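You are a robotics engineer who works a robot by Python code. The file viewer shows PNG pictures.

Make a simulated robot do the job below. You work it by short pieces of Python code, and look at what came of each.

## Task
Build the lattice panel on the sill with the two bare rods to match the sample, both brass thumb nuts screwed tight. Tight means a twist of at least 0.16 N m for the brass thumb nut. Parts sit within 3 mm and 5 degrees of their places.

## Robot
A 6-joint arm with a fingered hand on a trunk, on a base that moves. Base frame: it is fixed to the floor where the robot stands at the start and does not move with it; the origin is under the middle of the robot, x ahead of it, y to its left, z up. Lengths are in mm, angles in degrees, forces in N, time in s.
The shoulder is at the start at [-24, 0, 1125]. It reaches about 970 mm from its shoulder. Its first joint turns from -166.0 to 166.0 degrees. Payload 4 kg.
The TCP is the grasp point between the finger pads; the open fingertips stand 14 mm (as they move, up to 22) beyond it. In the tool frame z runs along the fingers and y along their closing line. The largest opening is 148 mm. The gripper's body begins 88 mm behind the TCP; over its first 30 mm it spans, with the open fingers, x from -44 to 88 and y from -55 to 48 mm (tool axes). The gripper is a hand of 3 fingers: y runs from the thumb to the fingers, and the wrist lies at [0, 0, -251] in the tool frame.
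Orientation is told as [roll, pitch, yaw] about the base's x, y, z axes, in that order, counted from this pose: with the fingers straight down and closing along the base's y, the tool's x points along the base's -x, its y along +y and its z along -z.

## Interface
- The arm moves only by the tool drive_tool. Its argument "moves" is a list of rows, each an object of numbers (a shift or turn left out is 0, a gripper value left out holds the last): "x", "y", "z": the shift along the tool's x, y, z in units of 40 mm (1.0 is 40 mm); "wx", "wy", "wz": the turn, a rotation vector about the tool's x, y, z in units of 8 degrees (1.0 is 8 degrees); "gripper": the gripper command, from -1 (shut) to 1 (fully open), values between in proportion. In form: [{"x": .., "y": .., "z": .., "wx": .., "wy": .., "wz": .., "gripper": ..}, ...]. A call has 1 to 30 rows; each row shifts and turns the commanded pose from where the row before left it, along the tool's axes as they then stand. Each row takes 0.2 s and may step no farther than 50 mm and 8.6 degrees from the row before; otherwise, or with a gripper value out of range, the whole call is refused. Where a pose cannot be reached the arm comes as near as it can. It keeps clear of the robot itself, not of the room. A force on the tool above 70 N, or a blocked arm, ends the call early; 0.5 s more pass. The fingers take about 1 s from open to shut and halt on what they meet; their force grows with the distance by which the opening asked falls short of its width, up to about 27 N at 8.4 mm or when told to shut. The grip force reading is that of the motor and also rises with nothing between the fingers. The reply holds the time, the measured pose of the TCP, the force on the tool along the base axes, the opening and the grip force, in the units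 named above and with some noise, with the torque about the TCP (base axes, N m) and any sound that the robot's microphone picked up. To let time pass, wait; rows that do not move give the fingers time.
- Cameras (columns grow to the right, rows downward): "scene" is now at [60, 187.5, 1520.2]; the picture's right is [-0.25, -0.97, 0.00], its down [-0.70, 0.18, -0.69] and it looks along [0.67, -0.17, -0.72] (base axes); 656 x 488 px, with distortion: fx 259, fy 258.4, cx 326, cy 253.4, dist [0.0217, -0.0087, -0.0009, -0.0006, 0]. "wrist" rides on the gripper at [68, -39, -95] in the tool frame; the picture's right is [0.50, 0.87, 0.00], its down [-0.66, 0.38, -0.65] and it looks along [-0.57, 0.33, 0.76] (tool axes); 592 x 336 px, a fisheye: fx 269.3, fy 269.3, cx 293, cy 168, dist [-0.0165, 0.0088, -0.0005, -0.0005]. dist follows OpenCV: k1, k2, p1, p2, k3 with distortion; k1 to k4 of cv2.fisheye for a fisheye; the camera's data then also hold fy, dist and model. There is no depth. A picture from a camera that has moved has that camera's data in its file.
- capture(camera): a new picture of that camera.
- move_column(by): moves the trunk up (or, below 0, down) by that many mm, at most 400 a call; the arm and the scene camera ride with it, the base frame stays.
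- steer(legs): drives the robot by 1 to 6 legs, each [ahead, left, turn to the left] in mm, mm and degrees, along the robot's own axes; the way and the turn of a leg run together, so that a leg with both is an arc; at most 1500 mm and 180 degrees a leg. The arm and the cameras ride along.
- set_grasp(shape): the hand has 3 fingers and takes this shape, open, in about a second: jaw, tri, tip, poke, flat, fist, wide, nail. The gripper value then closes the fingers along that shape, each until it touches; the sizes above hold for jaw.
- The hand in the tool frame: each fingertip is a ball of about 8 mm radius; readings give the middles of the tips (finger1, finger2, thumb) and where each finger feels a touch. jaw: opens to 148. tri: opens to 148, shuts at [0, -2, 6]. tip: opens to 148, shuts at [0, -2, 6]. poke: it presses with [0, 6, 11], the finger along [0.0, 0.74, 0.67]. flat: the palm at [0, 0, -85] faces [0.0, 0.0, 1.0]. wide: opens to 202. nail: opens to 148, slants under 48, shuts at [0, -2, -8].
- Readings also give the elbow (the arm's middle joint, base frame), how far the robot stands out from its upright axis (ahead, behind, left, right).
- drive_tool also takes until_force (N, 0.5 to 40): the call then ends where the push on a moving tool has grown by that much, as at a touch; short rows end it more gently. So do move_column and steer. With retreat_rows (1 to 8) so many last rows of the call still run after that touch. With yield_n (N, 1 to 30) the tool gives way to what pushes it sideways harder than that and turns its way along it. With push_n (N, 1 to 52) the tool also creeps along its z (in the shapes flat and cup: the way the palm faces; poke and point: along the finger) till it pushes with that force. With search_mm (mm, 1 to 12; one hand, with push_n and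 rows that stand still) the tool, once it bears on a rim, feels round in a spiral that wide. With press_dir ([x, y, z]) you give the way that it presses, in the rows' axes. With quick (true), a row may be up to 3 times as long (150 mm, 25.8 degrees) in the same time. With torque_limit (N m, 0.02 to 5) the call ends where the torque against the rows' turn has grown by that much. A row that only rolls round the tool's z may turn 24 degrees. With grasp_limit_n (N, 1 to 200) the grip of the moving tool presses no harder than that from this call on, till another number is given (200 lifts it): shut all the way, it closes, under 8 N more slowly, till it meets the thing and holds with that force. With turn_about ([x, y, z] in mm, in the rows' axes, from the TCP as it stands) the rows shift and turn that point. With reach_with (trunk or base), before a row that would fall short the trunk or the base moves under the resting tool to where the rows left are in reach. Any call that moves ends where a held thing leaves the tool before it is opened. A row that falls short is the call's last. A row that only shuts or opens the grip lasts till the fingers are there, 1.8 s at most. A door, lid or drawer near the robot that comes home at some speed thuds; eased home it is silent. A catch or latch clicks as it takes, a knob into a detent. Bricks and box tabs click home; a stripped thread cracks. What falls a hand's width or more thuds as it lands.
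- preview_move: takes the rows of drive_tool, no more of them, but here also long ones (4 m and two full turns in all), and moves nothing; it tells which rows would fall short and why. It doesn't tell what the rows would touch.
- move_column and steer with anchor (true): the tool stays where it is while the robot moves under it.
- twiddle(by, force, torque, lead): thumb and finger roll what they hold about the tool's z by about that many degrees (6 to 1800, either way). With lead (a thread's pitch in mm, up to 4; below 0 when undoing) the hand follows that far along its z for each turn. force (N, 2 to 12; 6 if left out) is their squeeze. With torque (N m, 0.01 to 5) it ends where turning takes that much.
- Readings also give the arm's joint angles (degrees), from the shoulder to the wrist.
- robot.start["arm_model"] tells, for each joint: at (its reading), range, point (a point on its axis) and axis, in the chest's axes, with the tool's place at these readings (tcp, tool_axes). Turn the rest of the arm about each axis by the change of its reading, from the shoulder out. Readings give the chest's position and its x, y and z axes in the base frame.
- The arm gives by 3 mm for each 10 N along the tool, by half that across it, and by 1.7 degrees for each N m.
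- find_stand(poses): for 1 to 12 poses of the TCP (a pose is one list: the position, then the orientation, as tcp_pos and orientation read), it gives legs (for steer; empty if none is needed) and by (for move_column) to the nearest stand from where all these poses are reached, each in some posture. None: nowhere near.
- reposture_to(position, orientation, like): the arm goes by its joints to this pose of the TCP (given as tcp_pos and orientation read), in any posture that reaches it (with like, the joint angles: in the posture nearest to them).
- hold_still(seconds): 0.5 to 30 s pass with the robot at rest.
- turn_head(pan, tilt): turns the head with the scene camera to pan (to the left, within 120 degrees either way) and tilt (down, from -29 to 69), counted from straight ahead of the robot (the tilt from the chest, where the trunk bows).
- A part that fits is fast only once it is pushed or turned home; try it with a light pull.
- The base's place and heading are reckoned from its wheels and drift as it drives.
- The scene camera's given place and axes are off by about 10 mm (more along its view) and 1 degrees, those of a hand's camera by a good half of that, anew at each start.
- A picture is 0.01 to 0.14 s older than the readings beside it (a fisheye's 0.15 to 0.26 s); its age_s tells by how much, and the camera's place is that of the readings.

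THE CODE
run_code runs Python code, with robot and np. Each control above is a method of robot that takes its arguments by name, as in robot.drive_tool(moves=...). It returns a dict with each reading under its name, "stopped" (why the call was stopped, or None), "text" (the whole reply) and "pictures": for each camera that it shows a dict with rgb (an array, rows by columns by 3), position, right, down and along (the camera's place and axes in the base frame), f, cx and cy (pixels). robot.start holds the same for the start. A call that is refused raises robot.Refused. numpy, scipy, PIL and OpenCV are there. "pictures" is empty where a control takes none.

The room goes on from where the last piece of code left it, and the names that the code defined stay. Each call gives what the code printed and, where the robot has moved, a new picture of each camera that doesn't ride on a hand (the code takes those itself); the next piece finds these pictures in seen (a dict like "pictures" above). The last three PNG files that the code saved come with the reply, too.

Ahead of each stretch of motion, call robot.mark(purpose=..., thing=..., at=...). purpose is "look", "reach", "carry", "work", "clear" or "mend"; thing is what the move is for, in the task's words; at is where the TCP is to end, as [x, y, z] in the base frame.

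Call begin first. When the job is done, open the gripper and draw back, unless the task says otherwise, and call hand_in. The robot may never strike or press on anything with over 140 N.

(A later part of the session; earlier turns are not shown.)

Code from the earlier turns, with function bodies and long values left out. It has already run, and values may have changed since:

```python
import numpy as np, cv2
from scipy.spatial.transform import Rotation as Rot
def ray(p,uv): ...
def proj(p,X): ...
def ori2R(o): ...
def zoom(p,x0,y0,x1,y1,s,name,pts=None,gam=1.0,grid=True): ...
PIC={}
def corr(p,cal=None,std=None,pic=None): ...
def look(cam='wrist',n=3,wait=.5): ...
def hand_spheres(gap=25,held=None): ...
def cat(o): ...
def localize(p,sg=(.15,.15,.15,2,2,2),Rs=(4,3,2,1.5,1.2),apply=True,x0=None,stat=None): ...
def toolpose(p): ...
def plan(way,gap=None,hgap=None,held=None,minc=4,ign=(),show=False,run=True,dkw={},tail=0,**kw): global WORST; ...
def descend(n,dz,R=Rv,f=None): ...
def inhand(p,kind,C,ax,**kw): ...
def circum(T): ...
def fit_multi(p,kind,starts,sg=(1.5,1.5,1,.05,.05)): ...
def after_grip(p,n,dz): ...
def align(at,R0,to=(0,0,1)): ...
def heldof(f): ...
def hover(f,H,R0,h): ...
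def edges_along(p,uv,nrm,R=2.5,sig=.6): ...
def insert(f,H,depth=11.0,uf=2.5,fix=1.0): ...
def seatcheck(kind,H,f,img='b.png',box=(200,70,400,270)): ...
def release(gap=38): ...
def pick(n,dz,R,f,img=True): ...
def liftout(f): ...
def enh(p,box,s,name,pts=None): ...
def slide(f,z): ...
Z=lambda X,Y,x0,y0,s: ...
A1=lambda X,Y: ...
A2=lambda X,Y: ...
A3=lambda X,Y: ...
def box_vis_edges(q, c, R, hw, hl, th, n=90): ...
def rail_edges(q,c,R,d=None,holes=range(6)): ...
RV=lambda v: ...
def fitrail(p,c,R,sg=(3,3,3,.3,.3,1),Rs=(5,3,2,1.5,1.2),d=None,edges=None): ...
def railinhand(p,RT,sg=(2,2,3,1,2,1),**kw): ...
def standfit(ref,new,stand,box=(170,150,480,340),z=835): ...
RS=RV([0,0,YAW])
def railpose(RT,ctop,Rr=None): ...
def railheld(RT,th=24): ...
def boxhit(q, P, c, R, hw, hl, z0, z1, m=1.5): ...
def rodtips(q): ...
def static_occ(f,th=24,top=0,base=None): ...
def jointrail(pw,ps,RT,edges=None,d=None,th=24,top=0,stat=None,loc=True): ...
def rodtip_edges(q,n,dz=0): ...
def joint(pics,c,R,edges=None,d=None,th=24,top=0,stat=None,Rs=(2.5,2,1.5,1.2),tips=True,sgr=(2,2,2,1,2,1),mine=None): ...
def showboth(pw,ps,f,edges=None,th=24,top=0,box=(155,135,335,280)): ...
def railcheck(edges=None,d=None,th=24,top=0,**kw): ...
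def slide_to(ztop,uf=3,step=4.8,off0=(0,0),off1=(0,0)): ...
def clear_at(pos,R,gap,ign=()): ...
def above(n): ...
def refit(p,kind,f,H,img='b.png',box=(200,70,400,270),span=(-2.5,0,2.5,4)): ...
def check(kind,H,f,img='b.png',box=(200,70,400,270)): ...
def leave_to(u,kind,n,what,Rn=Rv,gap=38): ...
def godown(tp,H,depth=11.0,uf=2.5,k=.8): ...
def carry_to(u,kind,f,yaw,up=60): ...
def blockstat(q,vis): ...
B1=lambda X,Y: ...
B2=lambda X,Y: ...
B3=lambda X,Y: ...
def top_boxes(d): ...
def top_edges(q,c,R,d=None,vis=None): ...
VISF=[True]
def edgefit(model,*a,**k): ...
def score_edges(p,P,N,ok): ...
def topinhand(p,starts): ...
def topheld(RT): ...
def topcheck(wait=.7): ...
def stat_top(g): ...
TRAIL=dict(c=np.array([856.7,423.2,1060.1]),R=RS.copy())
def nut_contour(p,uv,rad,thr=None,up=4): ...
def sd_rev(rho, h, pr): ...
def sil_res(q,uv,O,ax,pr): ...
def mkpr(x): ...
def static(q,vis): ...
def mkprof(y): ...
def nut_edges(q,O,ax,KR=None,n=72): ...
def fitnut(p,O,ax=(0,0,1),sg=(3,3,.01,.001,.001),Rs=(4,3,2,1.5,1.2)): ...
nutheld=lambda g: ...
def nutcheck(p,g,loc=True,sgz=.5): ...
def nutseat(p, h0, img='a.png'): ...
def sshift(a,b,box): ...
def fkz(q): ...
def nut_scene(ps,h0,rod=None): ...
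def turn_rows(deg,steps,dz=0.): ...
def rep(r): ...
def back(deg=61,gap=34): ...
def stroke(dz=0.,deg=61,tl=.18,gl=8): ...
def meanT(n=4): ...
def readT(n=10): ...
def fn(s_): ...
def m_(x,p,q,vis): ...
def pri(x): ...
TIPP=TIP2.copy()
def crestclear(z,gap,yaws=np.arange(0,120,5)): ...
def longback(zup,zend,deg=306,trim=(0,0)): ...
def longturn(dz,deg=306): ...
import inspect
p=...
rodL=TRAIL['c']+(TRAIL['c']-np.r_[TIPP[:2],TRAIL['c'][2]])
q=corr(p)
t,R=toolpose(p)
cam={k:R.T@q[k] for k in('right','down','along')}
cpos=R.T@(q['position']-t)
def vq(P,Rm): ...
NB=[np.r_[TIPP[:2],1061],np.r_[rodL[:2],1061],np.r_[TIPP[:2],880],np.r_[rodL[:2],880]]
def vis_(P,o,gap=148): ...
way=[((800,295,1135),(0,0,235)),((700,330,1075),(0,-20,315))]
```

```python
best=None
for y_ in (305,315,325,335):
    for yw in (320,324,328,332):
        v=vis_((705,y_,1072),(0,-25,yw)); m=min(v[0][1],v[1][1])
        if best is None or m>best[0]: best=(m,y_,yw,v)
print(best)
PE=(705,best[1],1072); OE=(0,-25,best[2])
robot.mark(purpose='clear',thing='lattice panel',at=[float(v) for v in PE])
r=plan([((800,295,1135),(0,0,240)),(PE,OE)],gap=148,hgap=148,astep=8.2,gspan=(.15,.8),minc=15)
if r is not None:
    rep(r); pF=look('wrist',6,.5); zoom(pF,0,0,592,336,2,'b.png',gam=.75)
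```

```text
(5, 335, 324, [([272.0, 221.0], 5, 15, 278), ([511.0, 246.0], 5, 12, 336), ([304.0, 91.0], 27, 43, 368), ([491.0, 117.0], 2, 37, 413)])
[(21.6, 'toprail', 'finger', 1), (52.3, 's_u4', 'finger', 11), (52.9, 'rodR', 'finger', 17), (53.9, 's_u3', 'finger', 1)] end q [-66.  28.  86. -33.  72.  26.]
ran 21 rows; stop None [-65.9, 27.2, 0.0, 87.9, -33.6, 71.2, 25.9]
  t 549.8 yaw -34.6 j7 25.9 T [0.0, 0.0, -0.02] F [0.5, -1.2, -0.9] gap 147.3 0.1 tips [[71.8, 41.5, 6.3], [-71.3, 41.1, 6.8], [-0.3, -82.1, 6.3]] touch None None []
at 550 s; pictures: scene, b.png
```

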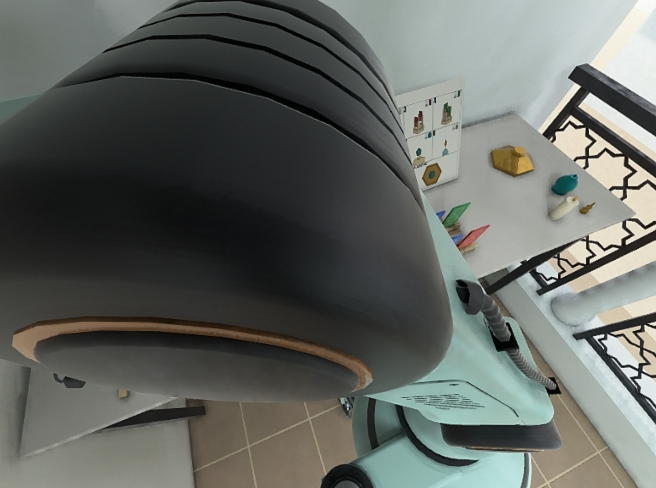

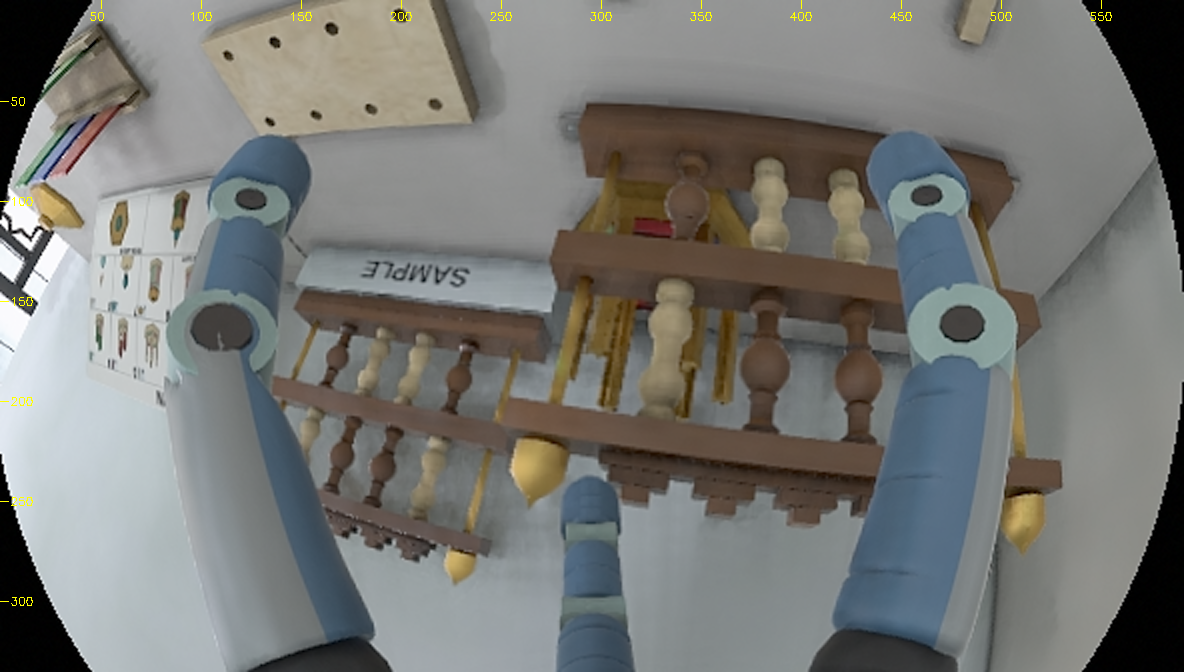

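```python
PIC.pop(pF['id'],None)
def st2(q,vis):
    return static(q,vis)
localize(pF,stat=st2,sg=(1,1,1,5,5,5))
res={}
for nm,xy in (('R',TIPP[:2]),('L',rodL[:2])):
    for h0 in (0,2):
        g2=fitnut(pF,np.r_[xy,TRAIL['c'][2]+h0],sg=(.5,.5,4,.005,.005)); res[nm]=g2
        print(nm,(g2['O']-np.r_[xy,TRAIL['c'][2]]).round(2))
q=corr(pF); P,N,ok=static(q,True)
pts=proj(q,np.vstack([P[ok]]+[nut_edges(q,g2['O'],g2['ax'])[0] for g2 in res.values()]))
zoom(pF,235,180,325,265,11,'a.png',gam=.7,pts=pts)
zoom(pF,470,205,555,290,11,'c.png',gam=.7,pts=pts)
from PIL import Image
im=pF['rgb']
def crop(cx,cy,w,k): 
    a=np.clip(im[cy-w:cy+w,cx-w:cx+w].astype(float)/255,0,1)**.7*255
    return Image.fromarray(a.astype(np.uint8)).resize((k,k),Image.BICUBIC).rotate(180)
W_=Image.new('RGB',(1500,500)); W_.paste(crop(511,250,30,500),(0,0)); W_.paste(crop(270,226,32,500),(500,0)); W_.paste(crop(230,278,20,500),(1000,0)); W_.save('d.png')
```

```text
loc 163 [-0.05 -0.09 -0.13 -0.88  1.57 -1.46] [0.03 0.08 0.08 0.35 0.44 0.33] (1929, 0.23)
nut [ 855.87  287.72 1062.89] [0.002 0.    1.   ] in tool [-132.62   50.29   71.61] [-0.428  0.001 -0.904] [2.02 0.61 0.49 0.01 0.01] (83, 0.21)
R [ 1.6  -0.42  2.79]
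nut [ 855.81  287.73 1062.9 ] [0.002 0.    1.   ] in tool [-132.58   50.27   71.57] [-0.428  0.001 -0.904] [2.01 0.6  0.48 0.01 0.01] (83, 0.21)
R [ 1.54 -0.4   2.8 ]
nut [ 860.39  560.02 1062.83] [0.001 0.001 1.   ] in tool [  8.03 273.9    5.36] [-0.426  0.001 -0.905] [2.72 2.08 0.62 0.01 0.01] (84, 0.34)
L [1.56 1.96 2.73]
nut [ 860.34  559.99 1062.85] [0.001 0.001 1.   ] in tool [  8.04 273.84   5.34] [-0.426  0.001 -0.905] [2.69 2.06 0.61 0.01 0.01] (84, 0.34)
L [1.51 1.92 2.75]
at 550 s; pictures: a.png, c.png, d.png
```

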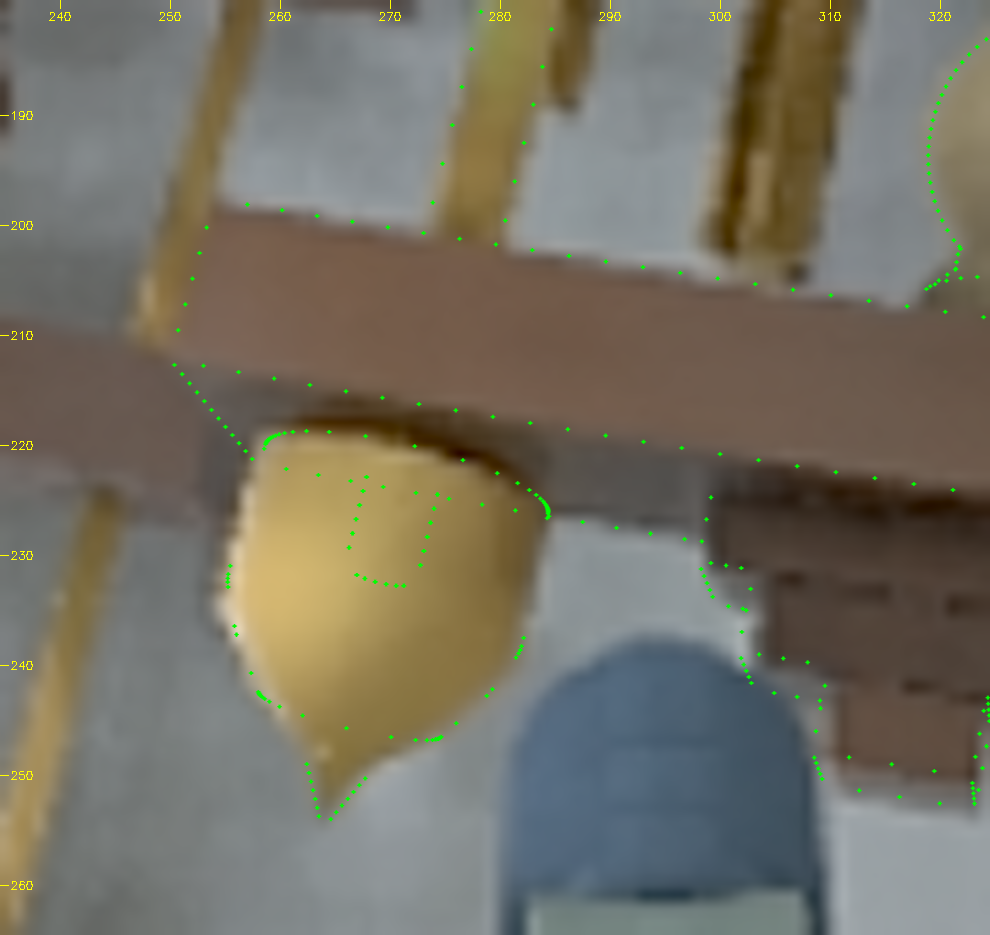

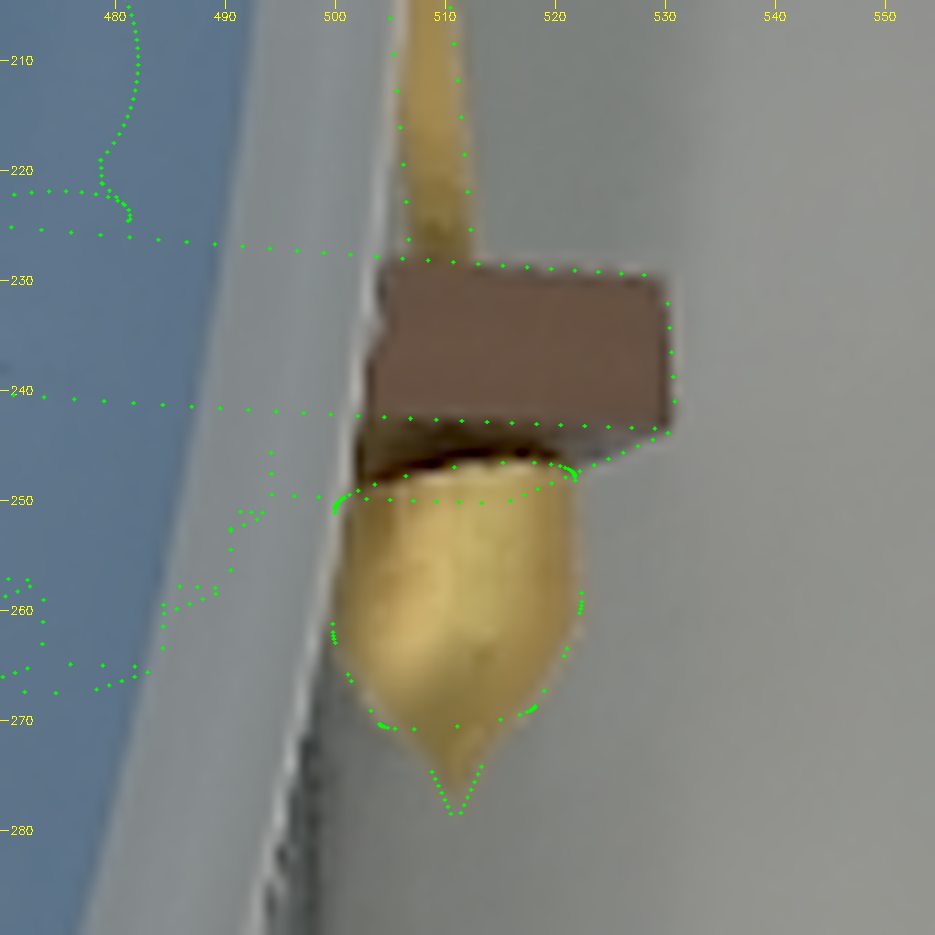

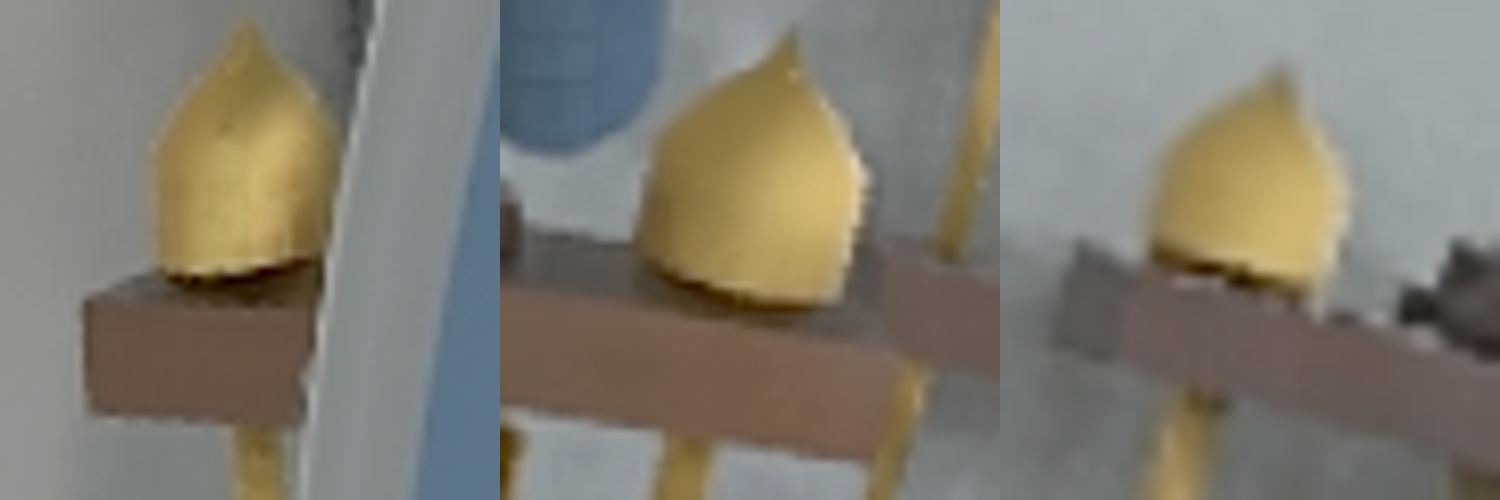

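```python
q=corr(pF)
zoom(pF,150,190,290,300,8,'a.png',gam=.8)
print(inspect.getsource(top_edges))
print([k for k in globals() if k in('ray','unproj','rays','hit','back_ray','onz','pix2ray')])
```

```text
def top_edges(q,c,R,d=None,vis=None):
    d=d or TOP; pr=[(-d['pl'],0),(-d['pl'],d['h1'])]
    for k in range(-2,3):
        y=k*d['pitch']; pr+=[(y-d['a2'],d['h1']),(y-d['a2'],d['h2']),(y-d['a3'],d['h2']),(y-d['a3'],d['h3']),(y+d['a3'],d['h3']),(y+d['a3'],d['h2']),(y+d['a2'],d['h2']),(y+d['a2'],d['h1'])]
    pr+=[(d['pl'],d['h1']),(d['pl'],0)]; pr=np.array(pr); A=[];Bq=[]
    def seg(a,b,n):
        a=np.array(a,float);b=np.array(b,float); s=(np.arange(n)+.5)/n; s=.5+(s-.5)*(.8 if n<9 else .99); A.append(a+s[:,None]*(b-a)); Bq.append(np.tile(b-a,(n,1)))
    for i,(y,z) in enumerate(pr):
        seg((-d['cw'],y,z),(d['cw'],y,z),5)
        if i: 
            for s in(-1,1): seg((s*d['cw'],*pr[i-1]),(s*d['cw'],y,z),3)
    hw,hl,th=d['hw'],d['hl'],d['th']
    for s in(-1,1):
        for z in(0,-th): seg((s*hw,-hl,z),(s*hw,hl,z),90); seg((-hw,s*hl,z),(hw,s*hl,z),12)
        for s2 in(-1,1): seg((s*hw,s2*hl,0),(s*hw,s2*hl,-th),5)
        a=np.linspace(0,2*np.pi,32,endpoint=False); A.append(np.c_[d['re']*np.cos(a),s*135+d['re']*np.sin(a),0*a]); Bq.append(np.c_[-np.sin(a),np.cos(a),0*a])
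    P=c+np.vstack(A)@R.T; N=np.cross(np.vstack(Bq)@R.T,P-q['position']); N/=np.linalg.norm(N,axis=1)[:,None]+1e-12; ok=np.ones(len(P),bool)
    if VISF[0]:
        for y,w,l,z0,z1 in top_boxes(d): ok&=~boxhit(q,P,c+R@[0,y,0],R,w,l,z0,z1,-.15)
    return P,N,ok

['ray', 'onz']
at 550 s; pictures: a.png
```

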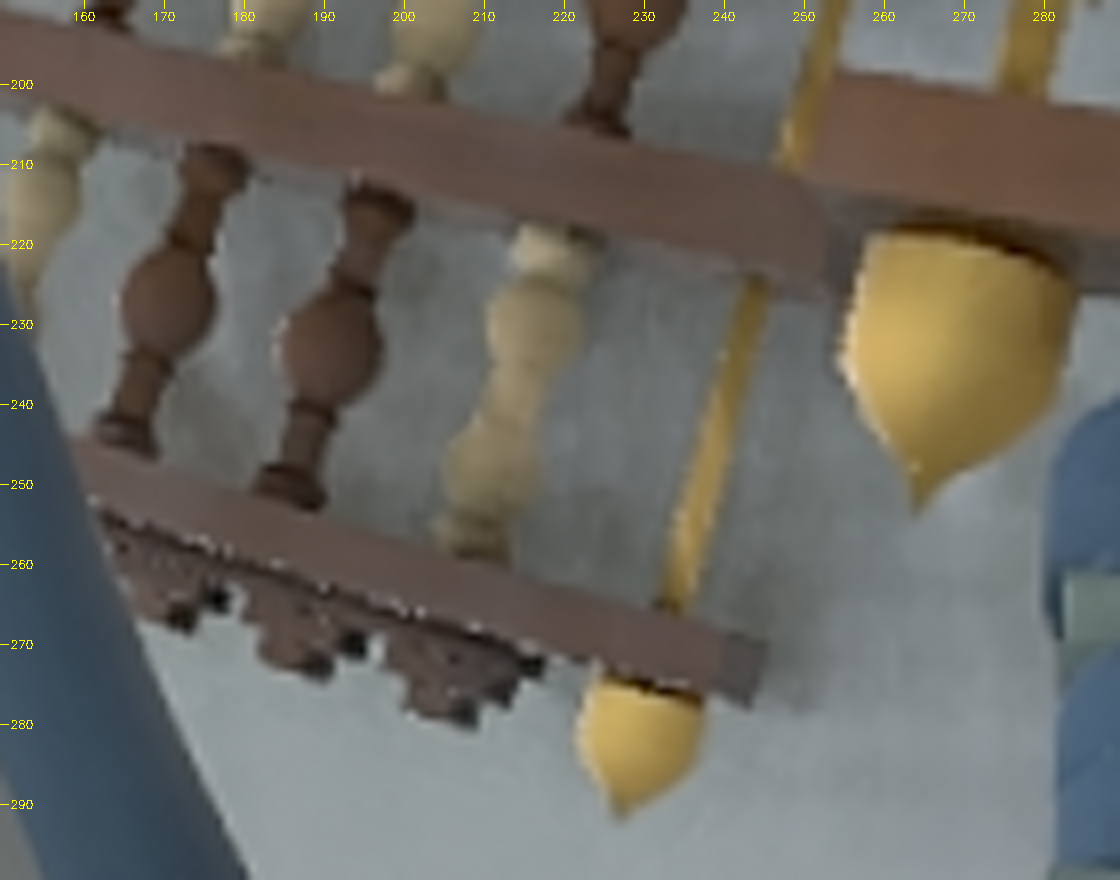

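```python
d=ray(q,231.2,273.6) if ray.__code__.co_argcount>=3 else ray(q,np.array([231.2,273.6]))
d=np.array(d).reshape(-1)[-3:]; d=d/np.linalg.norm(d)
best=None
for L in (470,500,530,560):
    for yw in (-8,0,8):
        O0=q['position']+d*L
        def m(x,p,q,vis):
            Rs_=Rot.from_euler('z',x[3],degrees=True).as_matrix(); c=x[:3]-Rs_@[0,135,0]
            P,N,ok=top_edges(q,c,Rs_); uv=proj(q,P); ok=ok&(uv[:,0]>165)
            return cat([(P,N,ok),nut_edges(q,x[:3]+[0,0,x[4]],(0,0,1))])
        x0=np.r_[O0,yw,1.5]
        x,sd,inf,T=edgefit(m,x0,lambda x:(x-x0)/np.array([40,40,40,15,5]),[pF],Rs=(3,2,1.5,1.2))
        print(L,yw,x.round(2),sd.round(2),inf)
        if best is None or inf[0]/inf[1]>best[0]: best=(inf[0]/inf[1],x)
x=best[1]; VISF[0]=True; P,N,ok=m(x,pF,q,True); zoom(pF,160,235,260,300,11,'a.png',gam=.8,pts=proj(q,P[ok])); print(x)
```

```text
470 -8 [1076.42  173.41 1121.34  -11.89    2.19] [5.09 2.05 0.18 1.89 0.49] (368, 0.34)
470 0 [1070.38  175.02 1121.3    -1.57    2.24] [4.18 1.66 0.16 1.02 0.47] (407, 0.26)
470 8 [1070.53  174.96 1121.31   -1.6     2.27] [4.19 1.66 0.16 1.02 0.47] (408, 0.26)
500 -8 [1071.12  174.76 1121.28   -1.84    2.47] [4.22 1.67 0.16 1.03 0.48] (405, 0.27)
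500 0 [1070.76  174.87 1121.3    -1.64    2.42] [4.19 1.66 0.16 1.03 0.47] (407, 0.25)
500 8 [1072.46  174.27 1121.21   -0.91    2.57] [4.41 1.73 0.16 1.15 0.48] (393, 0.27)
530 -8 [1070.93  174.8  1121.3    -1.68    2.46] [4.19 1.66 0.16 1.03 0.47] (407, 0.25)
530 0 [1071.02  174.77 1121.29   -1.71    2.47] [4.19 1.66 0.16 1.03 0.47] (408, 0.25)
530 8 [1079.95  171.94 1120.96    4.46    2.95] [5.57 2.19 0.19 1.15 0.49] (387, 0.34)
560 -8 [1071.13  174.73 1121.29   -1.73    2.46] [4.2  1.67 0.16 1.03 0.47] (408, 0.25)
560 0 [1077.87  172.53 1121.01    1.41    2.87] [5.18 2.02 0.18 1.1  0.48] (386, 0.31)
560 8 [1070.44  175.27 1121.08   12.53    2.7 ] [5.54 2.18 0.19 0.84 0.51] (385, 0.38)
[1071.02460672  174.77014698 1121.28842379   -1.70747707    2.47247124]
at 550 s; pictures: a.png
```

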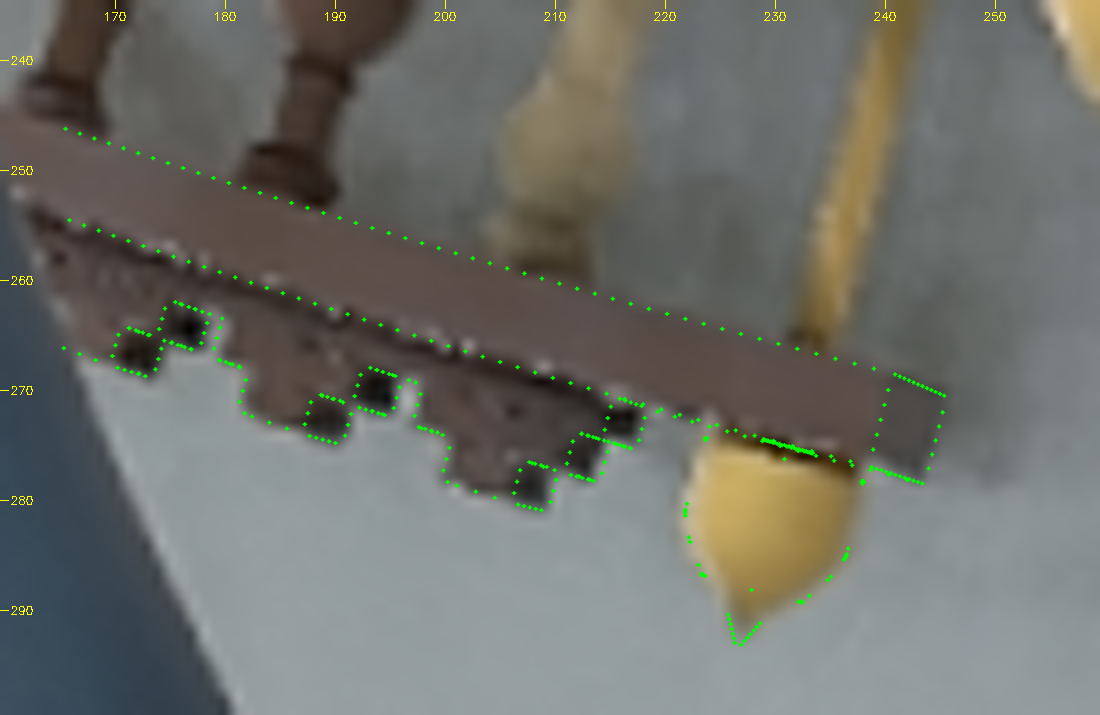

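Request:
hand_in()

```text
Handed in.
```

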